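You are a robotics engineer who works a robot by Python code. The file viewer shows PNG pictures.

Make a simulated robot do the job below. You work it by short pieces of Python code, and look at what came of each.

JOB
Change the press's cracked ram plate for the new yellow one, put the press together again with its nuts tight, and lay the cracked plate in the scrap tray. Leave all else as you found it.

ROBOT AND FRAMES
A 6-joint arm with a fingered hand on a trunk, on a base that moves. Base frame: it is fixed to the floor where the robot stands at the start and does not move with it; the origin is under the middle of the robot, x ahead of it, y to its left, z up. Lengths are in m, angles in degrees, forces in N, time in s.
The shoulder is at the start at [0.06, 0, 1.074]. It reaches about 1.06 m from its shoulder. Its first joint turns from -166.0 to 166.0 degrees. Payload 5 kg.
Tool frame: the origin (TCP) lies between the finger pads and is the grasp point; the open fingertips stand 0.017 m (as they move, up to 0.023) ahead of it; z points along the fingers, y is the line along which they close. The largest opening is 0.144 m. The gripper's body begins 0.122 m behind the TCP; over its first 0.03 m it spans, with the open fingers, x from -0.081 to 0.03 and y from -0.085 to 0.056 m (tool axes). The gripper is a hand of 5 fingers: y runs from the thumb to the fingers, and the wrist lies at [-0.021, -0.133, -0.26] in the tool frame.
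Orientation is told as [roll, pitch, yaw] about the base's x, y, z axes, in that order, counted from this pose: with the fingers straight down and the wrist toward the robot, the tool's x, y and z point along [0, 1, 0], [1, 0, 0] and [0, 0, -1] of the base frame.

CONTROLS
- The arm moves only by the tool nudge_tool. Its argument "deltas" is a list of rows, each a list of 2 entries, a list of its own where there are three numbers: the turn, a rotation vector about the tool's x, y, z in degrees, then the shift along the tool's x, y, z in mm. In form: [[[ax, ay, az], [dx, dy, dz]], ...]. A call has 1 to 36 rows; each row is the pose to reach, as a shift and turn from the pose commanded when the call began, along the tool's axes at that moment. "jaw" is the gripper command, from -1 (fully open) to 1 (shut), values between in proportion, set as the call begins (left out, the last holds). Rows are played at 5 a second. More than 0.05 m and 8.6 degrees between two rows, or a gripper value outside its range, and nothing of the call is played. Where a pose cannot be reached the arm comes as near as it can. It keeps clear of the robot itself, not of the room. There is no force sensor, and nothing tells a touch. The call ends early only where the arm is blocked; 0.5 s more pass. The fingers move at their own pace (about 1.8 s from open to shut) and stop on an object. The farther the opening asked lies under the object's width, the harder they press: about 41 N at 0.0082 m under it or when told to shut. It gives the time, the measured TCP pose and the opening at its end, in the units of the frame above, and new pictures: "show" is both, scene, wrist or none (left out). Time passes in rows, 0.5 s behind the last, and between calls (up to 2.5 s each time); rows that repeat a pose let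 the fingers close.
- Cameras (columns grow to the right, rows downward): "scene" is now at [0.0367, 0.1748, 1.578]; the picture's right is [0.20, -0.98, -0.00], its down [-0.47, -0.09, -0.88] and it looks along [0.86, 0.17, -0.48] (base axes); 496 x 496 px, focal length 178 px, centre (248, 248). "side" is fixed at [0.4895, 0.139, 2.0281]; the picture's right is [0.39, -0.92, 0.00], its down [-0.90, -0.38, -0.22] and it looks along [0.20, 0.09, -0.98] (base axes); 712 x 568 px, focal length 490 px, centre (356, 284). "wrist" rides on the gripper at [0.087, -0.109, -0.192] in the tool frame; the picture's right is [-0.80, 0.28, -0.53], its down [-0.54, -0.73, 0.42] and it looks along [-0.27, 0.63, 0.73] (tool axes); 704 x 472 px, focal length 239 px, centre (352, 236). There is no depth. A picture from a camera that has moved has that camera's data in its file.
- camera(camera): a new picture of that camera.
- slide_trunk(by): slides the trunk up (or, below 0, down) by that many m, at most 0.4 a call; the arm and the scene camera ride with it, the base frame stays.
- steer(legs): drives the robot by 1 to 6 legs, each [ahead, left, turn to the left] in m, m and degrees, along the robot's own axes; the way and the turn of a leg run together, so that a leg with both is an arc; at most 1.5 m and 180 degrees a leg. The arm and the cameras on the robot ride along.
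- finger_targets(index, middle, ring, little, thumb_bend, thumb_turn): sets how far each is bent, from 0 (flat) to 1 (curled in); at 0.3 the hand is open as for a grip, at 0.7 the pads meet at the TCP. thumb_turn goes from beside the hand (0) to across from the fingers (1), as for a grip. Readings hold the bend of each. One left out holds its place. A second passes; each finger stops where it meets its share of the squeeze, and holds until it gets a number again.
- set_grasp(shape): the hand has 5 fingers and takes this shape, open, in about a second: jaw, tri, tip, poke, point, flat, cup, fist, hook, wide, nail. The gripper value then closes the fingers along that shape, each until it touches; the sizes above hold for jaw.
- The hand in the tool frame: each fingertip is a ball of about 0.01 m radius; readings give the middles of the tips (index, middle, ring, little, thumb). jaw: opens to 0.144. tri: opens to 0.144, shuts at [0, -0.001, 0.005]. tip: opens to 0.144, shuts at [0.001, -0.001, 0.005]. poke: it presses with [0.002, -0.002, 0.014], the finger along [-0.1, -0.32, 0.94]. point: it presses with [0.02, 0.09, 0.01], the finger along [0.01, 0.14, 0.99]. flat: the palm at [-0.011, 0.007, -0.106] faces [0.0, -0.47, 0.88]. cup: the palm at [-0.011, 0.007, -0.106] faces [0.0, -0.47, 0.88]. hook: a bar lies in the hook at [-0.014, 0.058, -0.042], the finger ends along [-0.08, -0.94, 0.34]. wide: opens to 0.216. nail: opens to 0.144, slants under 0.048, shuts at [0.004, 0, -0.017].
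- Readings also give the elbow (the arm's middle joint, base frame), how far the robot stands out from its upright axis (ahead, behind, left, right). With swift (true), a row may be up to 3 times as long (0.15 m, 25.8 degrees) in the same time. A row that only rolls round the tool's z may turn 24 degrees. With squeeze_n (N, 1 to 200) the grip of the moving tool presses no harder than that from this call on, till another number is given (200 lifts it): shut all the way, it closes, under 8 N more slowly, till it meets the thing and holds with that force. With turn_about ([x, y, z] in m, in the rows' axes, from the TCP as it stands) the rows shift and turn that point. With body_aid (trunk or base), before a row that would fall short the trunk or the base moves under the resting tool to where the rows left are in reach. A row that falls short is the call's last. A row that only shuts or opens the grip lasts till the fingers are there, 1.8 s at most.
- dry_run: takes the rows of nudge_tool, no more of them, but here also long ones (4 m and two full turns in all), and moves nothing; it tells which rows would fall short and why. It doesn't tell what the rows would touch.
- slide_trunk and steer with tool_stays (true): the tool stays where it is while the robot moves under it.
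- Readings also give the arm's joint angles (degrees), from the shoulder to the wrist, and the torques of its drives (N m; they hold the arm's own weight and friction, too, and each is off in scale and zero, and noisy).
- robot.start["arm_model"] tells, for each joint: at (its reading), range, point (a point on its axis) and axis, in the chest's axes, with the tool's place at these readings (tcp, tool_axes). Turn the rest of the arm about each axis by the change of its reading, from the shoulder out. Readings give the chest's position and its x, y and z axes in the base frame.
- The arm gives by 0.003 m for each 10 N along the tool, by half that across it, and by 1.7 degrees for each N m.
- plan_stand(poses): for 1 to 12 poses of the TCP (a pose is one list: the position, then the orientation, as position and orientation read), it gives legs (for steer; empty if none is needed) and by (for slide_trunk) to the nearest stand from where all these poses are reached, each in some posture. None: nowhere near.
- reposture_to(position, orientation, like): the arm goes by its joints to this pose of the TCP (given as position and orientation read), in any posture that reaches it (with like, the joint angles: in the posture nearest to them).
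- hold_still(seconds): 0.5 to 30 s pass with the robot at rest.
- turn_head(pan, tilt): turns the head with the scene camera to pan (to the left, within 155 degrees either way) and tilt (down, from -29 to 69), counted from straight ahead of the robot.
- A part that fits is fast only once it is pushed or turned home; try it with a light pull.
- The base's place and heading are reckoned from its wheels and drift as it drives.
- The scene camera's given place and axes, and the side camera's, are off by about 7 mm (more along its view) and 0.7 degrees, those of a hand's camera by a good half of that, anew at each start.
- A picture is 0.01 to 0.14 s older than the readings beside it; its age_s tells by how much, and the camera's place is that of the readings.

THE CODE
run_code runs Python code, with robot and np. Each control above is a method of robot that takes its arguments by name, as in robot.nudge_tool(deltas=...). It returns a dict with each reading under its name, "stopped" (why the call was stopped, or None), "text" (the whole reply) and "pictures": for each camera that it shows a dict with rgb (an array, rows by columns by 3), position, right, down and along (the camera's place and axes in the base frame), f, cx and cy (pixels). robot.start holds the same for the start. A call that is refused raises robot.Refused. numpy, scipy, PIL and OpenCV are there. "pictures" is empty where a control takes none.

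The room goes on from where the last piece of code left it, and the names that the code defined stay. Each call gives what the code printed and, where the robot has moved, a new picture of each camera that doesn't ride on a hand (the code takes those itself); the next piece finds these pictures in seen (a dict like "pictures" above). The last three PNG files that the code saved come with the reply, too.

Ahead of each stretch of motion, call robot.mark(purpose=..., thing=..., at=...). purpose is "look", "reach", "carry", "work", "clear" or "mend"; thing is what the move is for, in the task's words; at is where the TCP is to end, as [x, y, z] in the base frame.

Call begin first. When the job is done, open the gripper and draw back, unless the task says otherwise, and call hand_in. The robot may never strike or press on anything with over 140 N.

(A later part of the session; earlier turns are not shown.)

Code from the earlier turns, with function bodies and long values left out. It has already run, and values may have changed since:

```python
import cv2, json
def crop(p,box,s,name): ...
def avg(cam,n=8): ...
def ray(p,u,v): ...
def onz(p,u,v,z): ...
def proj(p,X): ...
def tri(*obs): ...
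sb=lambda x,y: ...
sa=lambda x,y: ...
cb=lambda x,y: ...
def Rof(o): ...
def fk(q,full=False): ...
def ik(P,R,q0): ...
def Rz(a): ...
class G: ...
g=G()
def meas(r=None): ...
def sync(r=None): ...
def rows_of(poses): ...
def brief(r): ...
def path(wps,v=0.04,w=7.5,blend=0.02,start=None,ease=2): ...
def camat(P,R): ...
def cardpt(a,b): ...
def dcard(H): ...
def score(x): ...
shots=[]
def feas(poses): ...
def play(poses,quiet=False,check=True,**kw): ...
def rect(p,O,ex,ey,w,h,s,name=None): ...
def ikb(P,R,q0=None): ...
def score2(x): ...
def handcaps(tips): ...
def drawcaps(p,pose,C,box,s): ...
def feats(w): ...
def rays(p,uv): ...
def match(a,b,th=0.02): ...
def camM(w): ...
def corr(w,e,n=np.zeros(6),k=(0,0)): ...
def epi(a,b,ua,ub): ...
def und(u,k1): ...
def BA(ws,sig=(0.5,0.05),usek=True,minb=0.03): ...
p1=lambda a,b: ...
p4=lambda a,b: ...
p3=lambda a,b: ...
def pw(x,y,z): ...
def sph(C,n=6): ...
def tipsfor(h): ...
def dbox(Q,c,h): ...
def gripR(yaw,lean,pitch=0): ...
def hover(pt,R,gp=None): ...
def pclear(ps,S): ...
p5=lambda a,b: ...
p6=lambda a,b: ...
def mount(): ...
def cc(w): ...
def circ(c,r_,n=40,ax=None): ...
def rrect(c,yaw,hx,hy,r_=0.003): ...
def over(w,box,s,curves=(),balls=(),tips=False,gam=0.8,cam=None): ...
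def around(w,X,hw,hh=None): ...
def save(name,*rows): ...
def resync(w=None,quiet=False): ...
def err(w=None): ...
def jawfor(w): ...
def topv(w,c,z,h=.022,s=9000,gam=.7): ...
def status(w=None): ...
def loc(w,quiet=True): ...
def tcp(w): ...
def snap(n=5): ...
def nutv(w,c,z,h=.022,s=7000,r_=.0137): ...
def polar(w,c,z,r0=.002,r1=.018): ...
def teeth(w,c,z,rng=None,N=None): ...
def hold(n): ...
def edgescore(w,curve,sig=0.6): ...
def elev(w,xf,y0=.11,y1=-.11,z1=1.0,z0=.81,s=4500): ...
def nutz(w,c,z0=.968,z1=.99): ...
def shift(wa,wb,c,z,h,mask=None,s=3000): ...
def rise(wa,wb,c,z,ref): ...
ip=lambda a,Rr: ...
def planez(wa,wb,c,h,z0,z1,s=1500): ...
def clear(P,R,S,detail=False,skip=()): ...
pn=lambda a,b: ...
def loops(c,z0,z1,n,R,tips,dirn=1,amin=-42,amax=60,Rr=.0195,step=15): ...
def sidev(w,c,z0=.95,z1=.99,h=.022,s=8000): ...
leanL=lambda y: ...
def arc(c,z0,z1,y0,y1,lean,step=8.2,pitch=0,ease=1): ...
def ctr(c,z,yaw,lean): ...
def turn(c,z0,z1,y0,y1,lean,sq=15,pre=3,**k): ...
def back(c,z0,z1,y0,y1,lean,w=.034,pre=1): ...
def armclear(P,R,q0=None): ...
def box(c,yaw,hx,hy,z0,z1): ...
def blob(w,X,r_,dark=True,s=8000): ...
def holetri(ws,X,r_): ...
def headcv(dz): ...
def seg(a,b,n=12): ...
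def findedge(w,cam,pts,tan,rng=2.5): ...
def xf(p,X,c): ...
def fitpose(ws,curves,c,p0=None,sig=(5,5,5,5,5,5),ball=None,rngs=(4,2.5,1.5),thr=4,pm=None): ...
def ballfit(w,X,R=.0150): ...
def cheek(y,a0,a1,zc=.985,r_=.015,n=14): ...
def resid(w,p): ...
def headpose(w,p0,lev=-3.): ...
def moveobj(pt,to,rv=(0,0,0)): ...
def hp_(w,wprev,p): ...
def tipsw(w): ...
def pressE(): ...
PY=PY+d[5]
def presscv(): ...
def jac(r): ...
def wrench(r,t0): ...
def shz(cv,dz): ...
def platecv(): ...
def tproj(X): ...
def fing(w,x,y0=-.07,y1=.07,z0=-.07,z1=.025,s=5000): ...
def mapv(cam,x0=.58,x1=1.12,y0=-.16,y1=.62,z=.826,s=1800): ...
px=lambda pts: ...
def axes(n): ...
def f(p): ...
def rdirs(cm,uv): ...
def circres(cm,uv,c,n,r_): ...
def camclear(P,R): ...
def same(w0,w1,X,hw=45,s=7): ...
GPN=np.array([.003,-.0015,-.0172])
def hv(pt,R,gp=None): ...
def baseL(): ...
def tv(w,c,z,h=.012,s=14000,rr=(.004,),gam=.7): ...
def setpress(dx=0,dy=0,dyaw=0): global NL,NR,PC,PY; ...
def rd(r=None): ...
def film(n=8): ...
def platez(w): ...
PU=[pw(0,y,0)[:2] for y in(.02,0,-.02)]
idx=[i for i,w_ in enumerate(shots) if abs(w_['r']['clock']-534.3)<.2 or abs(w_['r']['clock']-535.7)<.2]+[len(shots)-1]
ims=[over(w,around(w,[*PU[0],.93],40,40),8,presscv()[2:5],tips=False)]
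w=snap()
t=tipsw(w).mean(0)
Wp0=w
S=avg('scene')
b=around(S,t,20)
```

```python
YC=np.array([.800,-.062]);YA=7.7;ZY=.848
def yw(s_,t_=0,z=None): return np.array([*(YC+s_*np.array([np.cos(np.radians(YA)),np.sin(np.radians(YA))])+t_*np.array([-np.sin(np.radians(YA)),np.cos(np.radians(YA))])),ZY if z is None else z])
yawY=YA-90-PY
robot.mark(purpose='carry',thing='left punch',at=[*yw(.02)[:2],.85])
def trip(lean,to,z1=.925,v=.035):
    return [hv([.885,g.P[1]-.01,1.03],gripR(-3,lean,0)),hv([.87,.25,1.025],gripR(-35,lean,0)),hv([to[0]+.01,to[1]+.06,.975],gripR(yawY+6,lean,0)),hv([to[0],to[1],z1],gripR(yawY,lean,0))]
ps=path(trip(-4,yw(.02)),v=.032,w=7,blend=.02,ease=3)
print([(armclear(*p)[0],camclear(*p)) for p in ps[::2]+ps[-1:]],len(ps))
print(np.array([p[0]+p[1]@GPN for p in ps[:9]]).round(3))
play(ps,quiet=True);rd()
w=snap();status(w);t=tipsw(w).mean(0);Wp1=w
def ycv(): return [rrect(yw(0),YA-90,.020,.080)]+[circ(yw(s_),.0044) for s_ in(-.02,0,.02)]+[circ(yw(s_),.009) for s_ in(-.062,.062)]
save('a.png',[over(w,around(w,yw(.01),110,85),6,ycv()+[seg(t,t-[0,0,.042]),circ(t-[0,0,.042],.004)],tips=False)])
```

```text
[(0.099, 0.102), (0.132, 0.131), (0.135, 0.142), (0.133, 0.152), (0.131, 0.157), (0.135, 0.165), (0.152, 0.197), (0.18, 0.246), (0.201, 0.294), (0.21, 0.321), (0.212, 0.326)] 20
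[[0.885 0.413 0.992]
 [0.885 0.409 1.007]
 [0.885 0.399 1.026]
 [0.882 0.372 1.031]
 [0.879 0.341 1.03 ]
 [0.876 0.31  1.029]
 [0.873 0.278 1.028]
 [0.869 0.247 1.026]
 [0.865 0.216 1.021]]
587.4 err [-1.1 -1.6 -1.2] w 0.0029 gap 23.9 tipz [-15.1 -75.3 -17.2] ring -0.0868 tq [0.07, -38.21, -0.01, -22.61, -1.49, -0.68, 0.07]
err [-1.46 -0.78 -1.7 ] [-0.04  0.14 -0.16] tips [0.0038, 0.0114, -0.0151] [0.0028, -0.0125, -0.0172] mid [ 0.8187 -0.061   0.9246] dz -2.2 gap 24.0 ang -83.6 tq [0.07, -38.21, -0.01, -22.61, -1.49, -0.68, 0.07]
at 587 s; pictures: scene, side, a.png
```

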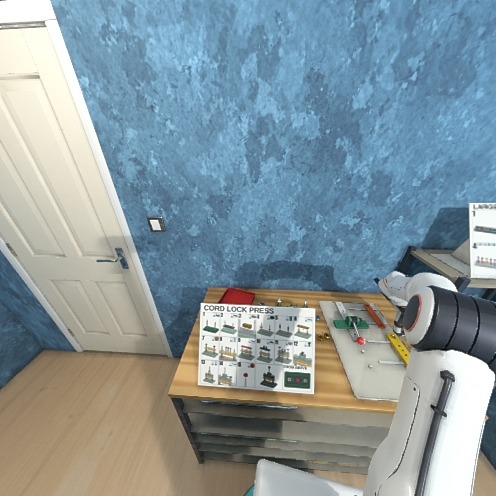

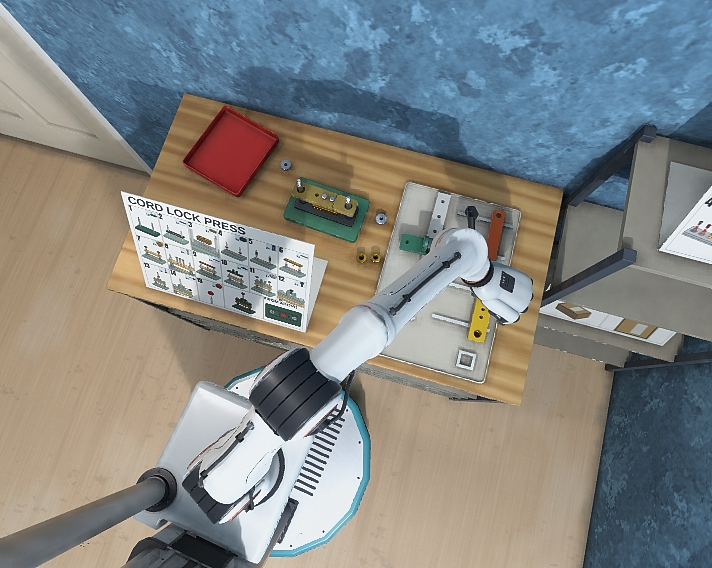

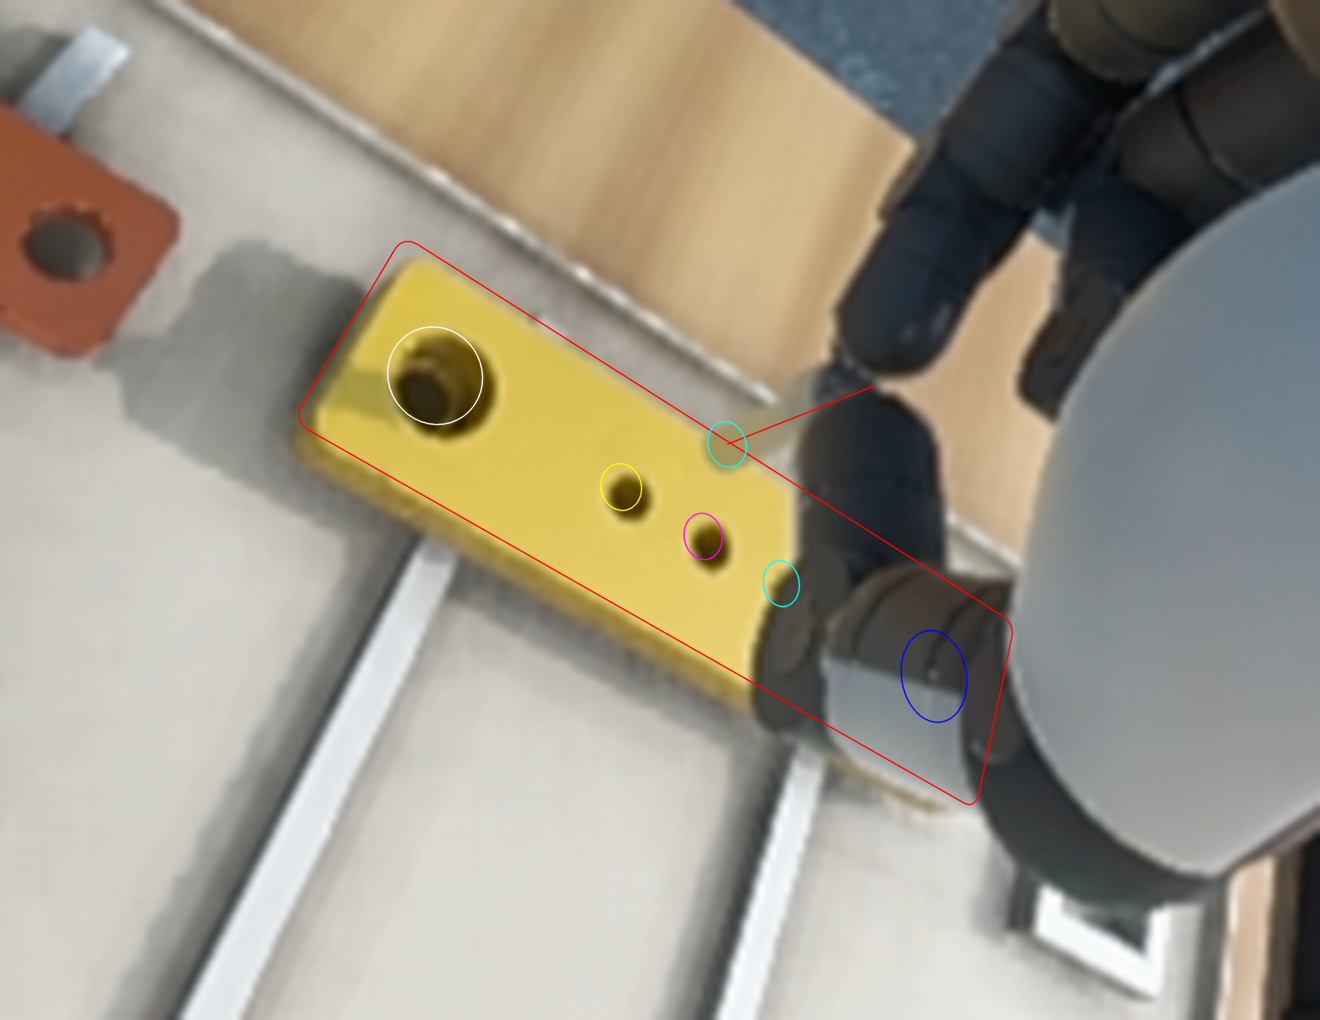

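```python
w=Wp1
def blob2(w,X,r_,s=8000):
    h=r_*2.0;im=cv2.cvtColor(topv(w,X[:2],X[2],h,s,1),cv2.COLOR_RGB2GRAY).astype(float);n=len(im)
    bg=np.percentile(im,80);fg=np.percentile(im,8);m=(im<(bg*.55+fg*.45)).astype(np.uint8)
    cs=min([c_ for c_ in cv2.findContours(m,cv2.RETR_EXTERNAL,cv2.CHAIN_APPROX_NONE)[0] if cv2.contourArea(c_)>.3*np.pi*(r_*s)**2],key=lambda c_:np.linalg.norm(c_[:,0].mean(0)-n/2));M=cv2.moments(cv2.convexHull(cs))
    return np.array([X[0]+h-(M['m01']/M['m00'])/s,X[1]+h-(M['m10']/M['m00'])/s,X[2]]),np.sqrt(M['m00']/np.pi)/s
hs=[blob2(w,yw(s_)+[-.002,.001,0],r_) for s_,r_ in((.062,.0085),(.02,.0044),(0,.0044))]
for h_ in hs: print(h_[0].round(4),round(h_[1]*1000,2))
d=hs[0][0]-hs[2][0];print(np.linalg.norm(d),np.degrees(np.arctan2(d[1],d[0])),np.linalg.norm(hs[1][0]-hs[2][0]))
t=tipsw(w).mean(0)
b=around(w,t+[0,0,-.03],35,28)
save('a.png',[over(Wp0,b,10,[],gam=1),over(w,b,10,[seg(t,t-[0,0,.042]),circ(t-[0,0,.042],.004)],gam=1)],[over(w,b,10,[],gam=1.3),tv(w,hs[1][0][:2],ZY,.02,14000,(.0044,))])
```

```text
[ 0.8587 -0.053   0.848 ] 9.6
[ 0.8171 -0.0586  0.848 ] 4.44
[ 0.7974 -0.0613  0.848 ] 4.45
0.06192737024978661 7.645358551557301 0.019928780306582437
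at 587 s; pictures: a.png
```

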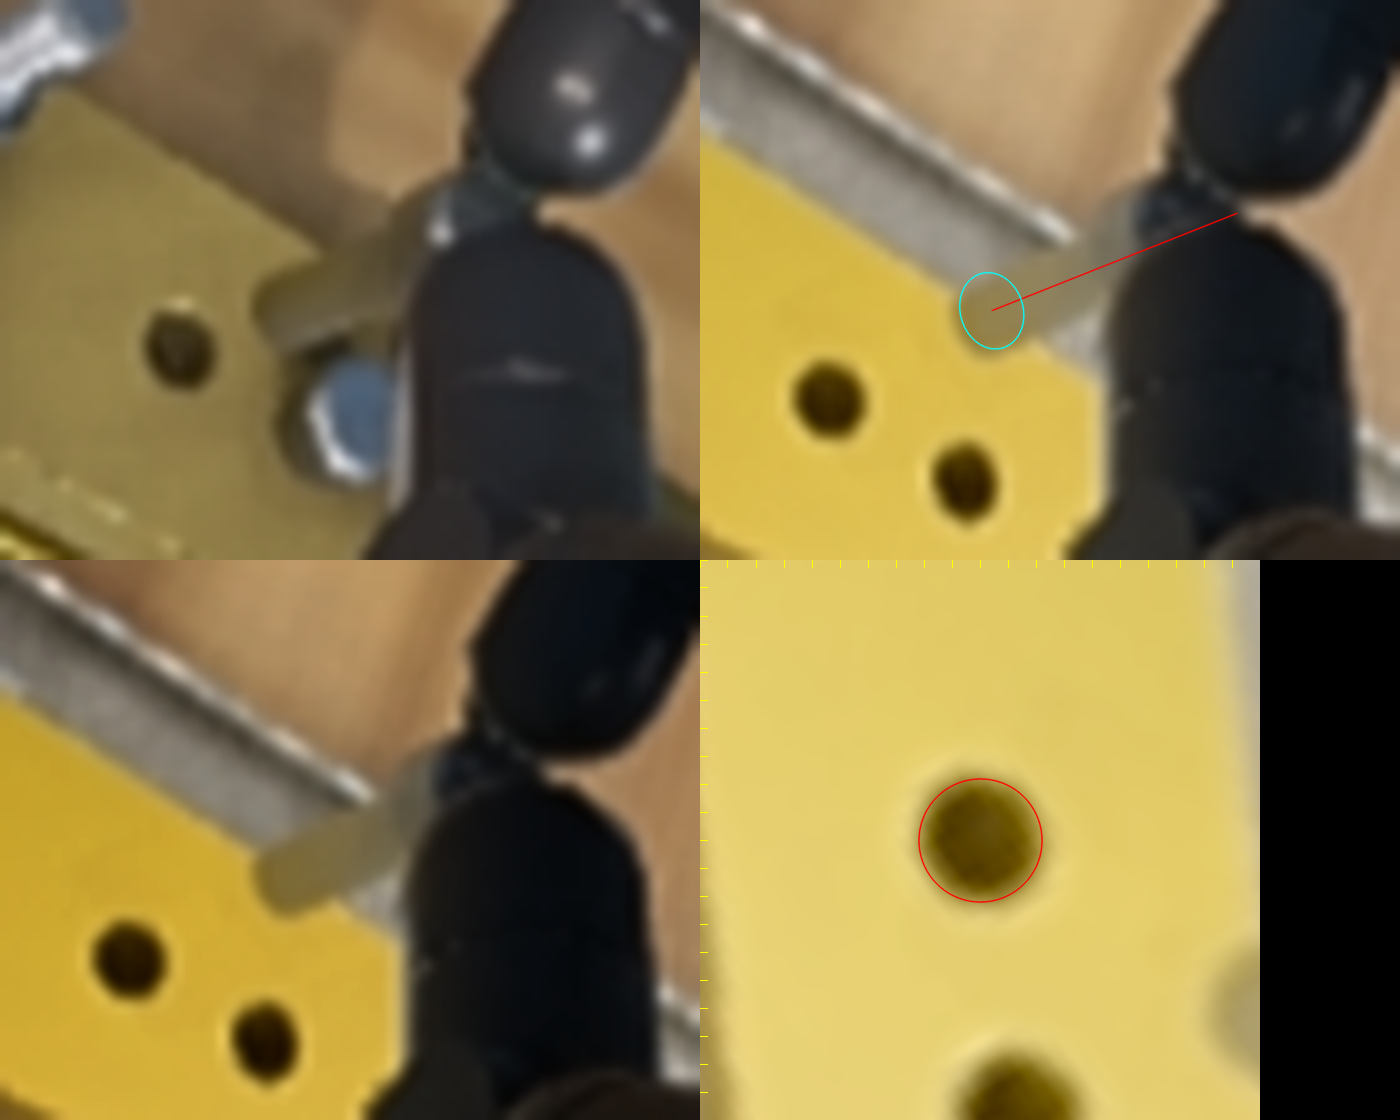

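```python
YC=hs[2][0][:2].copy();YA=7.65;yawY=YA-90-PY
uvtip=(np.array([288,318])+.5)/10-.5+b[:2]
h0,r0=blob2(Wp0,np.r_[PU[0],.916],.0044);print('old hole',h0.round(4),r0)
def raynear(cm,uv,xy):
    o,d=ray(cm,*uv);s_=((np.array(xy)-o[:2])@d[:2])/(d[:2]@d[:2]);return o+d*s_
X=raynear(cc(Wp0),uvtip,h0[:2]);t0=tipsw(Wp0).mean(0);print('tip',X.round(4),'rel tips',(X-t0).round(4))
P,R=tcp(Wp0);TT=R.T@(X-P);print(TT)
P,R=tcp(Wp1);tipnow=P+R@TT;print(tipnow,tipnow-tipsw(Wp1).mean(0),yw(.02))
```

```text
old hole [0.8847 0.4168 0.916 ] 0.004493361393077393
tip [0.8842 0.4161 0.9377] rel tips [-0.0003 -0.0002 -0.0432]
[ 0.0063 -0.0014  0.0261]
[ 0.8186 -0.0602  0.8823] [-0.0002  0.0008 -0.0424] [ 0.8172 -0.0586  0.848 ]
at 587 s; pictures: none, as the robot has not moved
```

```python
def tipof(w): P,R=tcp(w);return P+R@TT
def viewtip(w,H,s=12):
    X=tipof(w);return over(w,around(w,H+[0,0,.008],30,24),s,[circ(X,.004),circ(H,.0044),seg(X,X+[0,0,.035])],gam=1.1)
H=yw(.02)
play(path([(g.P+(H+[0,0,.0035]-tipof(Wp1)),g.R)],v=.008,ease=2),quiet=True);rd()
w=snap();print((tipof(w)-H).round(4))
hb=blob2(w,yw(.062),.0094);print('big hole dev',((hb[0]-yw(.062))*1000).round(2))
save('a.png',[viewtip(w,H),over(w,around(w,H+[0,0,.008],30,24),12,[],gam=1.1)])
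```

```text
589.0 err [-1.4 -1.1 -2. ] w 0.0029 gap 23.9 tipz [-15.1 -75.3 -17.2] ring -0.0868 tq [1.22, -39.36, -0.37, -21.7, -1.44, -0.5, 0.06]
[-0.0001  0.0003  0.0024]
big hole dev [6.04 1.62 0.  ]
at 589 s; pictures: scene, side, a.png
```

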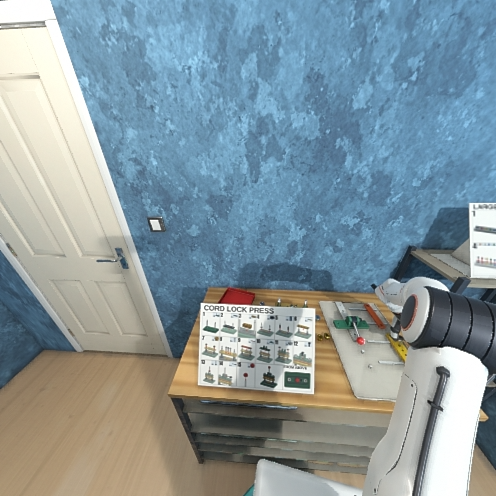

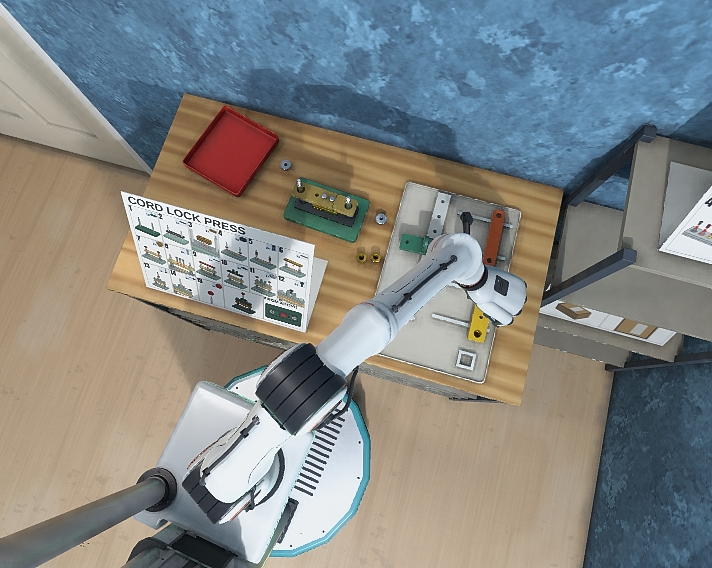

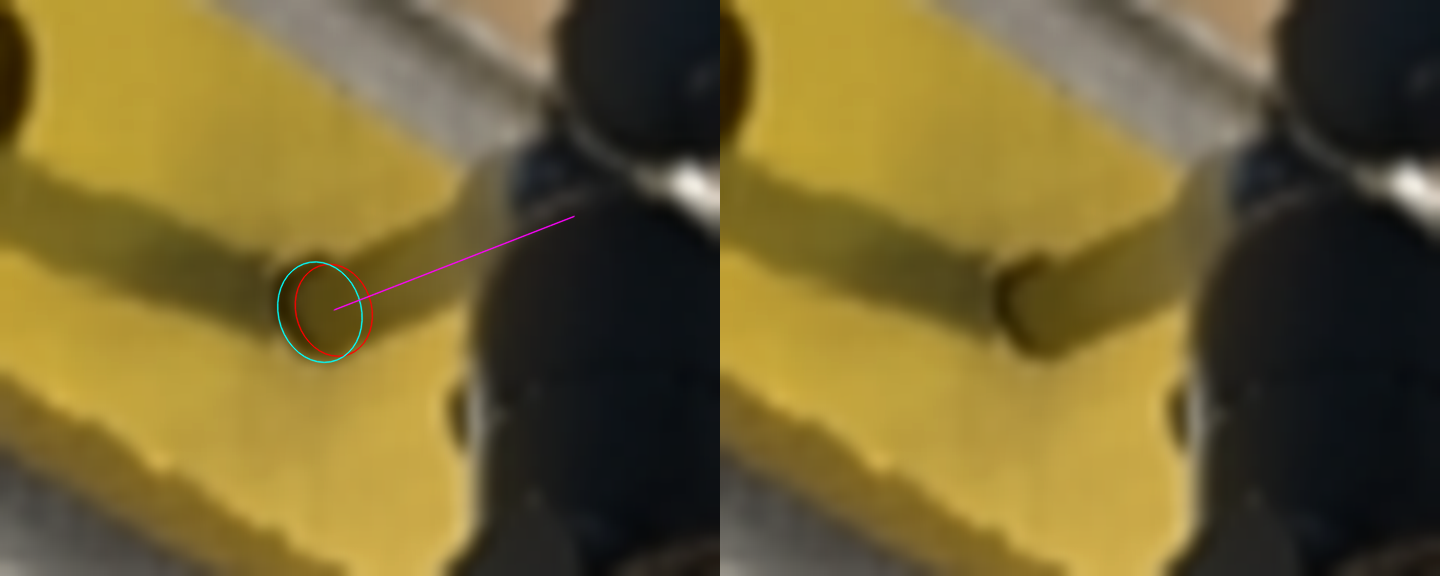

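```python
play(path([(g.P+[.0003,-.0006,-.0105],g.R)],v=.003,ease=1),quiet=True);rd()
w=snap();print((tipof(w)-H).round(4))
save('a.png',[viewtip(w,H),over(w,around(w,H+[0,0,.008],30,24),12,[],gam=1.1)])
```

```text
590.3 err [ 0.9 -0.1 -2.6] w 0.0027 gap 23.9 tipz [-15.1 -75.3 -17.2] ring -0.0868 tq [0.72, -39.28, -0.59, -21.88, -1.37, -0.36, 0.04]
[-0.      0.0002 -0.0082]
at 590 s; pictures: scene, side, a.png
```

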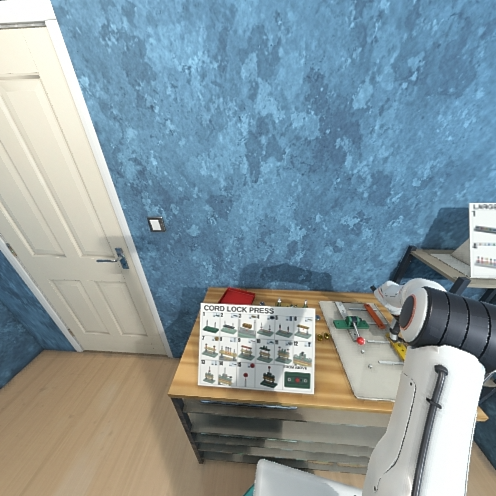

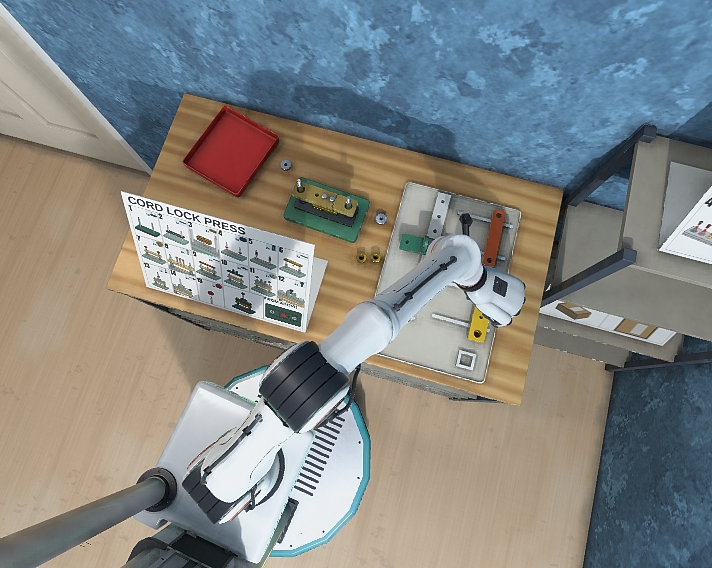

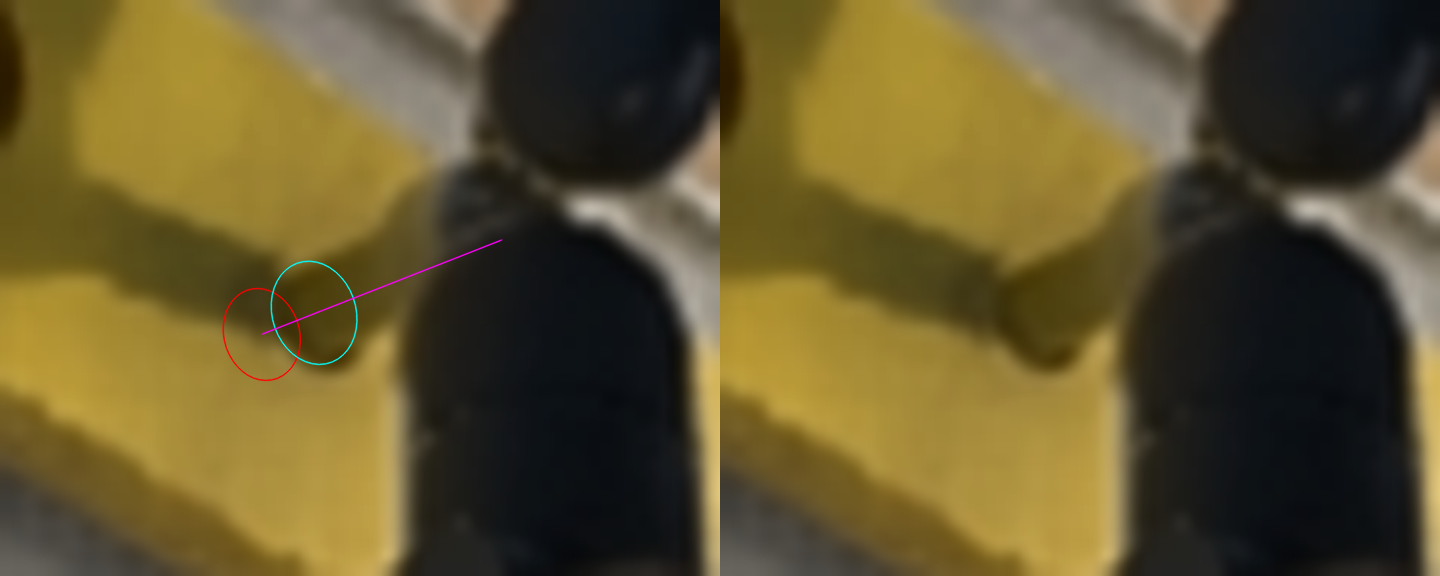

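```python
play(path([(g.P+[-.0005,.0005,-.0125],g.R)],v=.004,ease=1),quiet=True);rd()
w=snap();print((tipof(w)-H).round(4));im0=over(w,around(w,H+[0,0,.008],30,24),12,[circ(H,.0044)],gam=1.0)
robot.mark(purpose='clear',thing='left punch',at=[*H[:2],.90])
P0=g.P.copy()
play([(P0,g.R)]*3+path([(P0+[0,0,.04],g.R)],v=.015,ease=1),jaw=jawfor(.021),squeeze_n=7,quiet=True);rd()
w=snap()
save('a.png',[im0,over(w,around(w,H+[0,0,.008],30,24),12,[circ(H,.0044),circ(H+[0,0,.0135],.0065)],gam=1.0)])
```

```text
591.5 err [-0.9 -1.  -1.6] w 0.0027 gap 25.8 tipz [-14.8 -75.3 -17.2] ring -0.0868 tq [0.23, -36.59, -0.55, -19.82, -1.15, -0.53, -0.05]
[-0.0011 -0.0006 -0.0201]
594.5 err [-0.2 -2.  -2.3] w 0.022 gap 43.2 tipz [-15.5 -68.7 -17. ] ring -0.0791 tq [0.66, -37.57, -0.56, -21.24, -1.46, -0.48, 0.04]
at 594 s; pictures: scene, side, a.png
```

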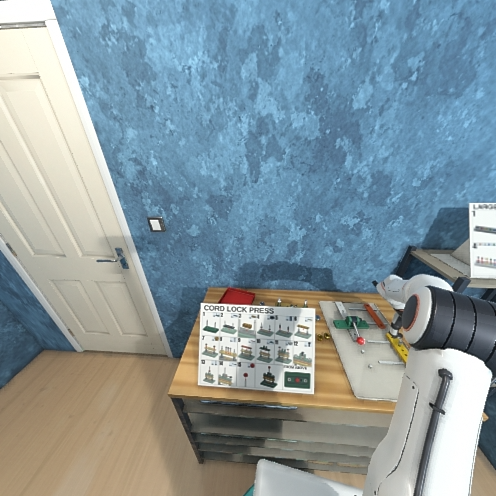

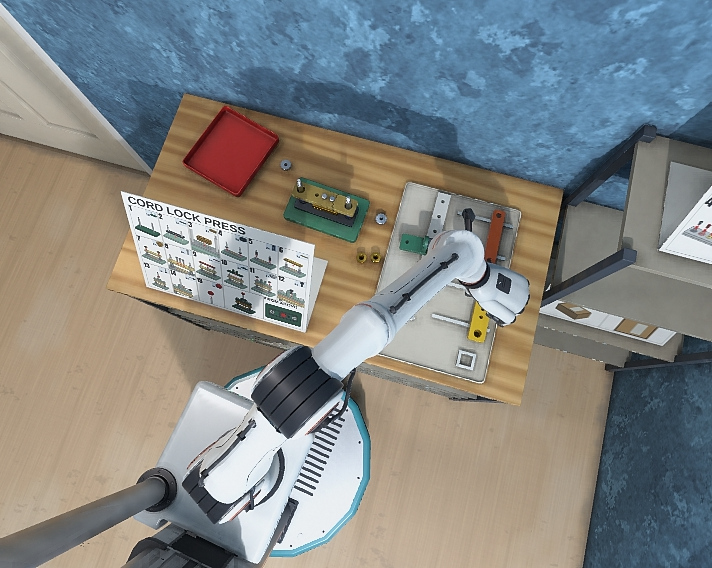

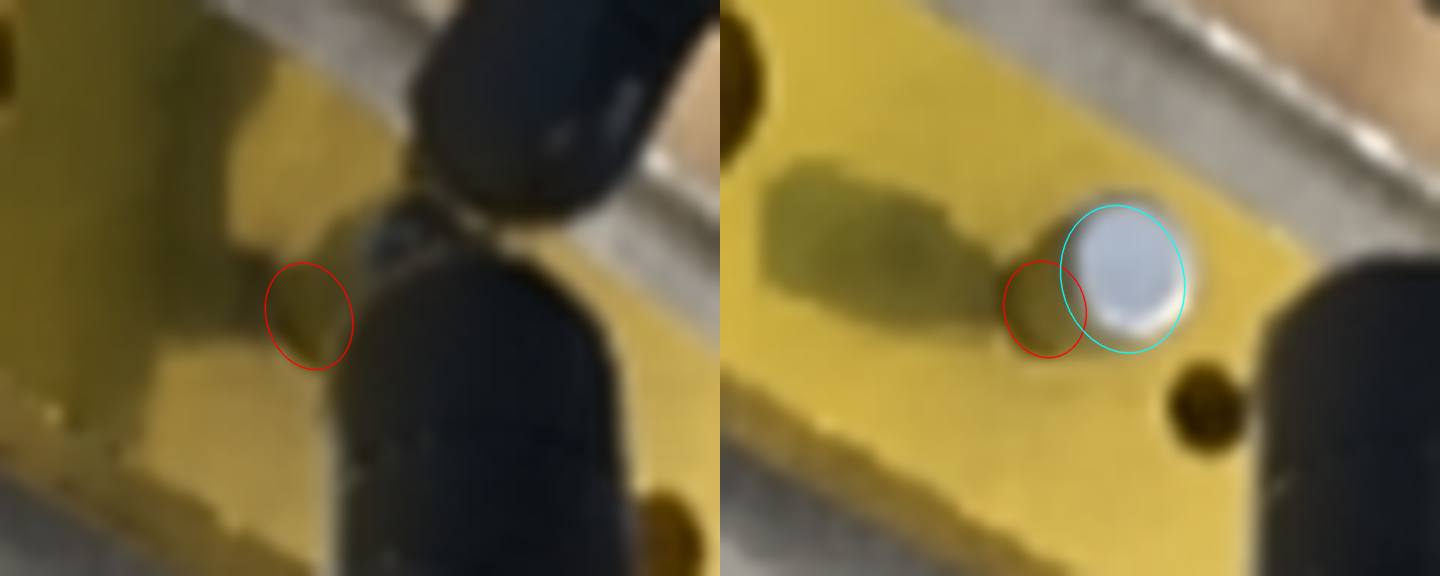

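```python
GPN=np.array([.0036,-.0003,-.0168]);bias=np.array([.0004,-.0003,.0033])
def goback(xy,lean,yaw=0,zend=.936):
    Rp=gripR(yaw,lean,0)
    wps=[hv([.83,-.02,.965],gripR(yawY+6,lean,0)),hv([.87,.24,1.003],gripR(-35,lean,0)),hv([xy[0],xy[1]-.003,1.003],Rp),hv([*xy,.97],Rp),hv([*xy,zend],Rp)]
    ps=path(wps[:4],v=.04,w=8,blend=.018,ease=2)[:-1];ps+=path(wps[4:],v=.012,ease=1,start=ps[-1])
    print(min(armclear(*p)[0] for p in ps),min(camclear(*p) for p in ps),len(ps))
    print(np.array([p[0]+p[1]@GPN for p in ps[-12:-3]]).round(3).tolist())
    play(ps,quiet=True);rd()
robot.mark(purpose='reach',thing='middle punch',at=[*PU[1],0.908])
goback(PU[1],-11)
w=snap();status(w);print(PU[1])
save('a.png',[over(w,around(w,[*PU[1],.93],50,45),7,presscv(),tips=True),tv(w,PU[1],.9237,.02,14000,(.0068,))])
```

```text
0.049 0.07 20
[[0.867, 0.217, 1.003], [0.872, 0.253, 1.006], [0.876, 0.287, 1.006], [0.879, 0.321, 1.006], [0.883, 0.355, 1.006], [0.886, 0.387, 1.004], [0.887, 0.396, 0.986], [0.887, 0.396, 0.98], [0.887, 0.396, 0.969]]
599.5 err [ 0.2 -1.5 -3.4] w 0.022 gap 42.9 tipz [-15.5 -67.2 -17.1] ring -0.0791 tq [0.52, -33.71, -0.62, -22.62, -0.34, -1.52, 0.02]
err [-0.04 -0.69 -3.18] [ 0.03  0.17 -0.  ] tips [0.0041, 0.0208, -0.0155] [0.0032, -0.0221, -0.0171] mid [0.8864 0.3962 0.9356] dz -1.9 gap 42.9 ang 0.8 tq [0.52, -33.71, -0.62, -22.62, -0.34, -1.52, 0.02]
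[0.8864 0.3972]
at 599 s; pictures: scene, side, a.png
```

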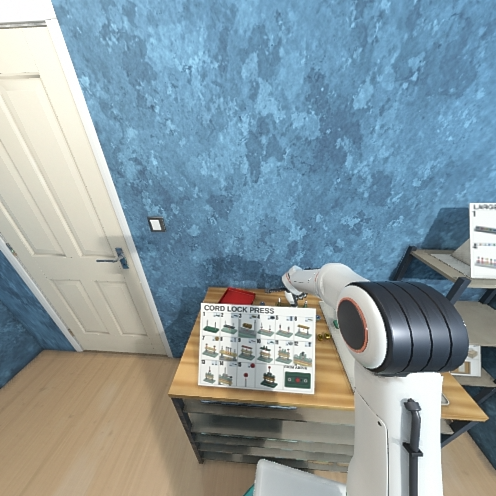

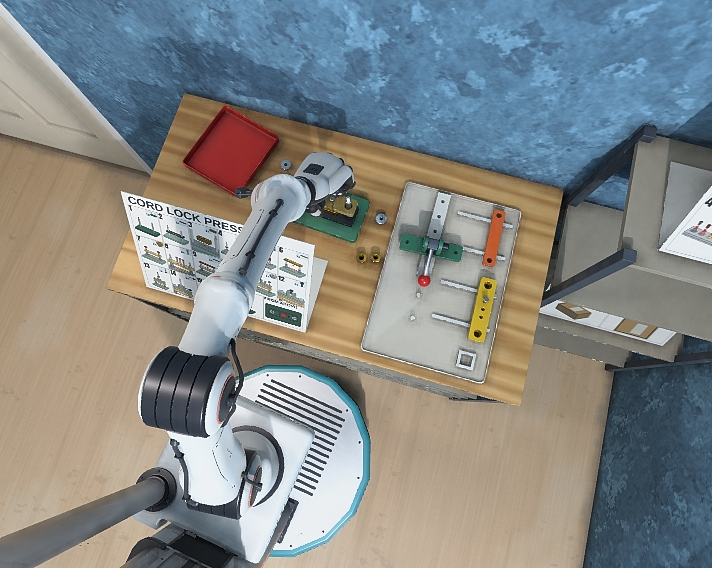

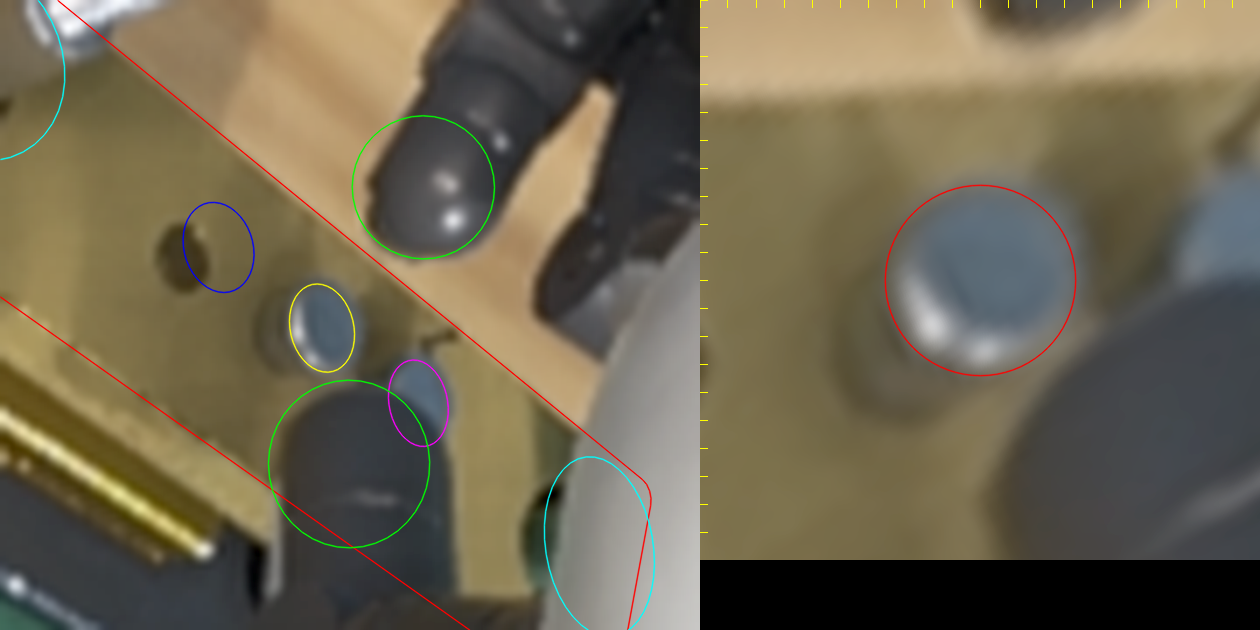

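```python
def pullpunch(dv,xy,sq=7):
    play(path([(g.P+dv,g.R)],v=.005,ease=1),quiet=True);rd()
    play([(g.P,g.R)]*7,jaw=1,squeeze_n=sq,quiet=True);rd()
    w=snap();status(w)
    ims=[over(w,around(w,[*xy,.93],40,40),8,presscv()[2:5],tips=False)]
    if g.r['width']>.004:
        robot.mark(purpose='carry',thing='punch',at=[.80,-.061,.85])
        play(path([(g.P+[0,0,.014],g.R)],v=.0015,ease=0),quiet=True);rd()
        if g.r['width']>.002:
            play(path([(g.P+[0,0,.040],g.R)],v=.007,ease=2),quiet=True);rd()
        w=snap();status(w);t=tipsw(w).mean(0)
        ims.append(over(w,around(w,t+[0,0,-.03],40,40),8,[seg(t,t-[0,0,.043]),circ(t-[0,0,.043],.004)],tips=False,gam=1))
    save('a.png',ims);return w
Wp0=pullpunch([.0004,.0012,-.0112],PU[1])
```

```text
600.5 err [-1.   0.3 -1.4] w 0.0222 gap 42.9 tipz [-15.5 -67.2 -17.1] ring -0.0791 tq [-0.15, -32.75, -0.24, -21.52, -0.45, -1.21, 0.06]
602.6 err [-0.7 -0.8 -2.5] w 0.0093 gap 29.9 tipz [-16.8 -78.6 -18.8] ring -0.0881 tq [-0.21, -31.66, -0.19, -19.78, -0.33, -1.13, -0.01]
err [ 0.09 -0.81 -2.53] [0.06 0.13 0.01] tips [0.0051, 0.0145, -0.0168] [0.0028, -0.0154, -0.0188] mid [0.8871 0.3978 0.9265] dz -2.5 gap 30.1 ang 3.6 tq [-0.21, -31.66, -0.19, -19.78, -0.33, -1.13, -0.01]
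605.1 err [-1.1 -1.  -2.8] w 0.0 gap 16.8 tipz [-16.3 -72.5 -18.6] ring -0.0838 tq [0.48, -33.6, -0.73, -23.42, -0.48, -1.42, 0.02]
err [ 0.01 -0.7  -3.03] [0.   0.13 0.02] tips [0.0056, 0.0076, -0.0163] [0.0029, -0.0092, -0.0186] mid [0.8867 0.3982 0.9396] dz -2.8 gap 17.2 ang 7.5 tq [0.48, -33.6, -0.73, -23.42, -0.48, -1.42, 0.02]
at 605 s; pictures: scene, side, a.png
```

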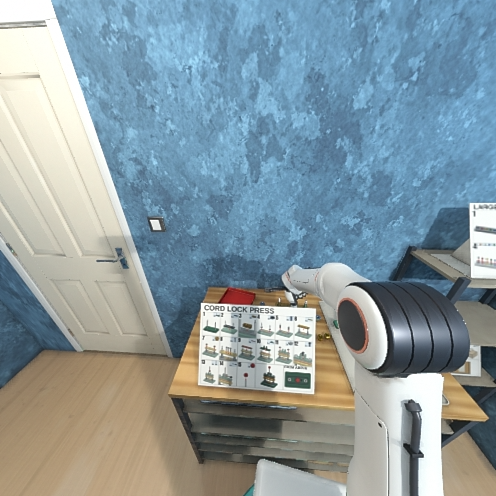

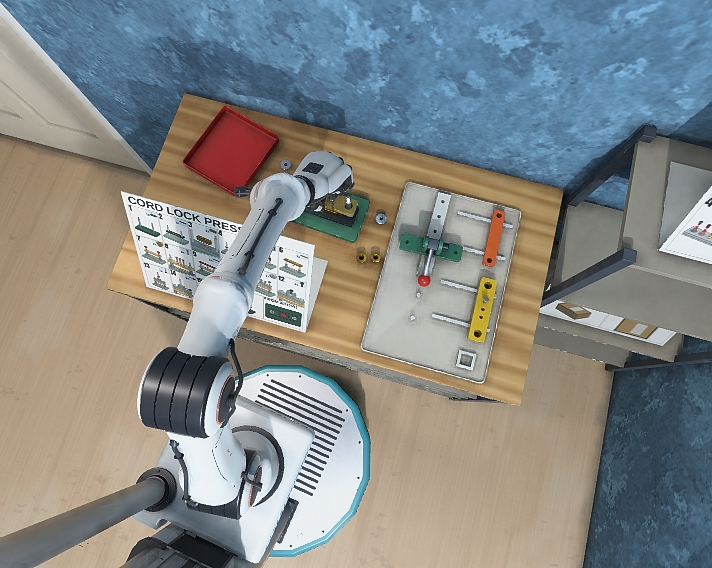

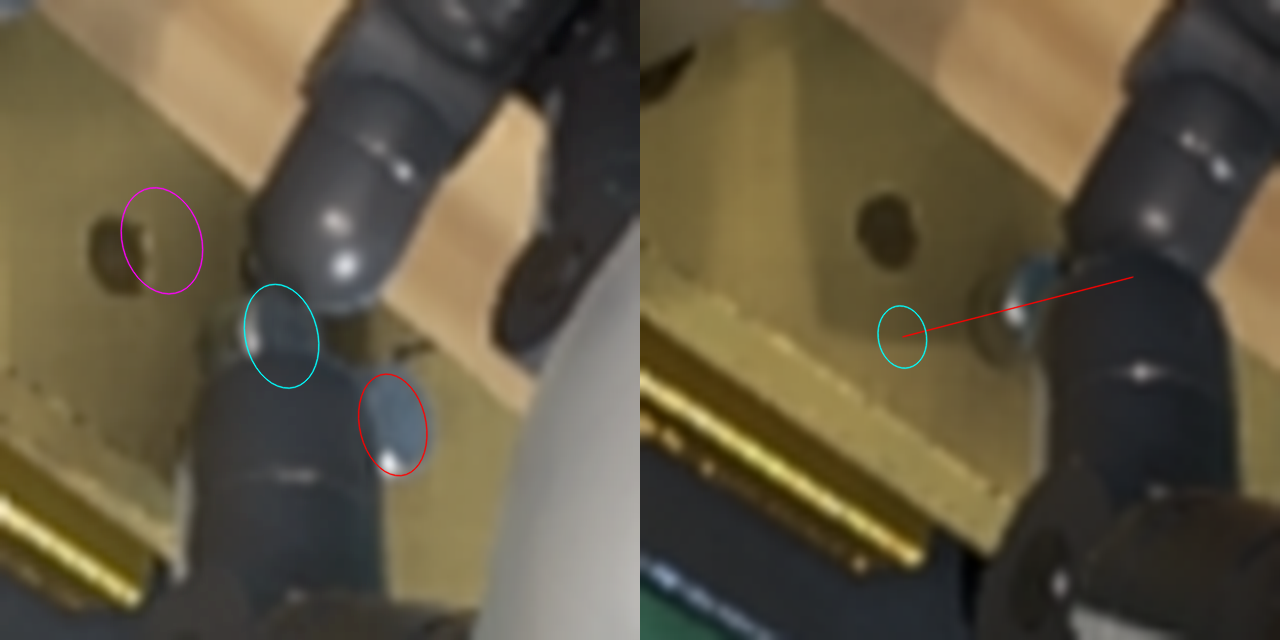

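```python
robot.mark(purpose='mend',thing='middle punch',at=[*PU[1],0.908])
play([(g.P,g.R)]*2,jaw=jawfor(.019),squeeze_n=7,quiet=True);rd()
def pullpunch(dv,xy,sq=4.5,n=10):
    play(path([(g.P+dv,g.R)],v=.006,ease=1),quiet=True);rd()
    play([(g.P,g.R)]*n,jaw=1,squeeze_n=sq,quiet=True);rd()
    w=snap();status(w)
    ims=[over(w,around(w,[*xy,.93],40,40),8,presscv()[2:5],tips=False)]
    if g.r['width']>.004:
        robot.mark(purpose='carry',thing='punch',at=[.80,-.061,.85])
        play(path([(g.P+[0,0,.013],g.R)],v=.002,ease=0),quiet=True);rd()
        if g.r['width']>.002:
            play(path([(g.P+[0,0,.042],g.R)],v=.007,ease=2),quiet=True);rd()
        w=snap();status(w);t=tipsw(w).mean(0)
        ims.append(over(w,around(w,t+[0,0,-.03],40,40),8,[seg(t,t-[0,0,.043]),circ(t-[0,0,.043],.004)],tips=False,gam=1))
    save('a.png',ims);return w
Wp0=pullpunch([0,-.0005,-.015],PU[1])
```

```text
606.2 err [-1.  -1.1 -2.9] w 0.0192 gap 40.6 tipz [-15.9 -67.1 -18.1] ring -0.078 tq [1.09, -33.29, -0.79, -23.51, -0.42, -1.42, 0.04]
607.4 err [-0.2 -0.9  0.1] w 0.0197 gap 40.6 tipz [-15.9 -67.1 -18.1] ring -0.078 tq [0.39, -30.48, -0.7, -19.62, -0.29, -1.16, 0.0]
610.2 err [-0.4 -0.5  0. ] w 0.0069 gap 26.9 tipz [-17.  -80.2 -18.4] ring -0.0899 tq [0.47, -30.48, -0.44, -19.74, -0.24, -1.02, -0.05]
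err [ 0.71 -0.47 -1.52] [0.09 0.08 0.01] tips [0.0039, 0.0118, -0.017] [0.0037, -0.0151, -0.0184] mid [0.8865 0.3974 0.9264] dz -1.4 gap 26.9 ang -0.1 tq [0.47, -30.48, -0.44, -19.74, -0.24, -1.02, -0.05]
612.1 err [-2.5  0.8 -1.4] w 0.0 gap 19.7 tipz [-14.9 -67.2 -17.8] ring -0.0781 tq [-0.05, -33.06, -1.07, -23.41, -0.51, -1.47, 0.0]
err [-0.54 -0.1  -3.12] [0.04 0.17 0.  ] tips [0.0049, 0.0095, -0.0149] [0.0032, -0.0102, -0.0178] mid [0.8866 0.3979 0.9365] dz -3.2 gap 20.0 ang 3.3 tq [-0.05, -33.06, -1.07, -23.41, -0.51, -1.47, 0.0]
at 612 s; pictures: scene, side, a.png
```

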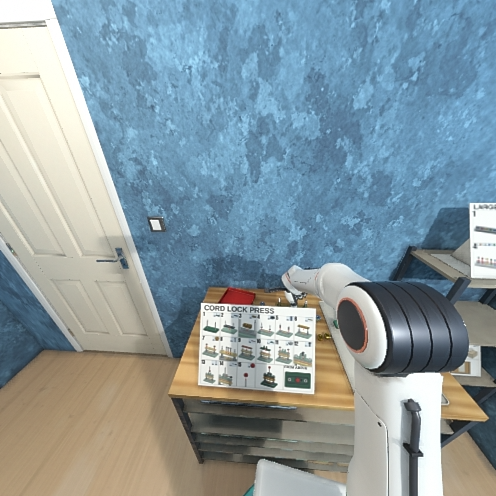

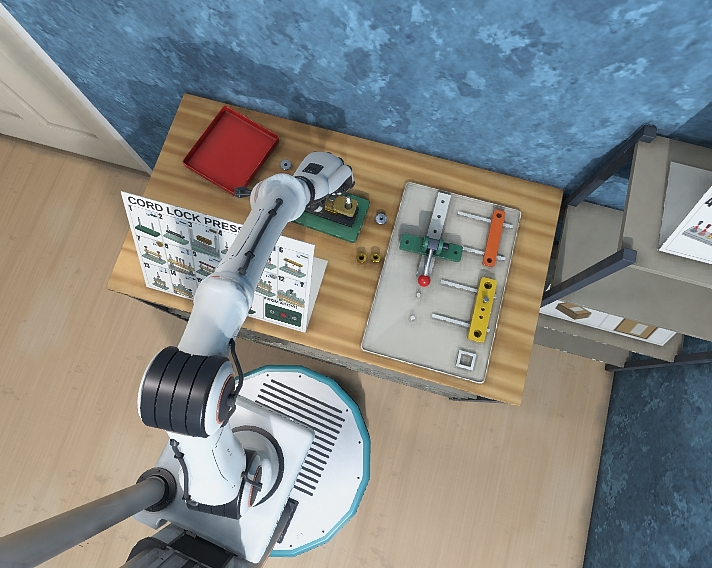

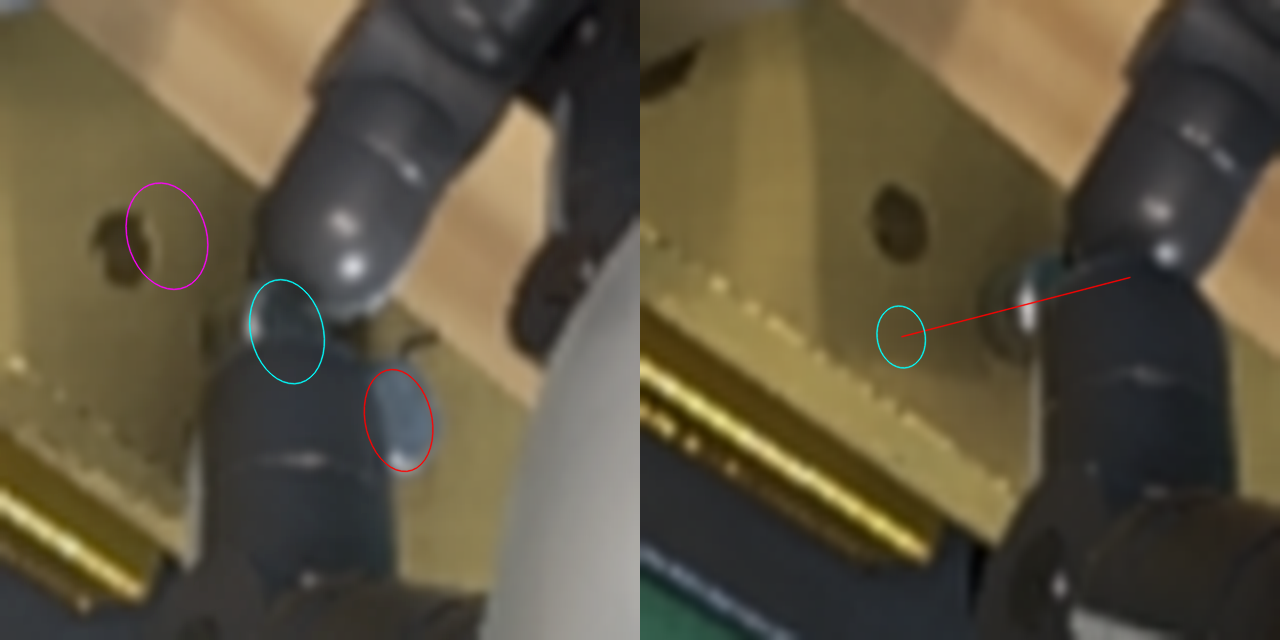

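```python
robot.mark(purpose='mend',thing='middle punch',at=[*PU[1],0.908])
XY=np.array([.8869,.3966])
Rp=gripR(25,-2,0)
tg=hv([*XY,.936],Rp)
ps=path([tg],v=.01,w=6,ease=1);print(min(armclear(*p)[0] for p in ps))
play(ps,jaw=jawfor(.019),squeeze_n=7,quiet=True);rd()
w=snap();status(w)
save('a.png',[over(w,around(w,[*XY,.93],45,40),8,presscv()+[circ([*XY,.9237],.0068)],tips=True),tv(w,XY,.9237,.02,14000,(.0068,))])
```

```text
0.05
613.9 err [ 0.2 -1.7 -1.1] w 0.0162 gap 41.4 tipz [-16.3 -66.  -17.2] ring -0.0781 tq [-0.32, -34.7, -0.7, -22.7, 0.91, -1.16, 0.04]
err [ 0.14 -0.19 -2.31] [-0.19  0.04  0.04] tips [0.0039, 0.0202, -0.0163] [0.0028, -0.0212, -0.0172] mid [0.8874 0.3958 0.9369] dz -1.0 gap 41.4 ang 26.5 tq [-0.32, -34.7, -0.7, -22.7, 0.91, -1.16, 0.04]
at 614 s; pictures: scene, side, a.png
```

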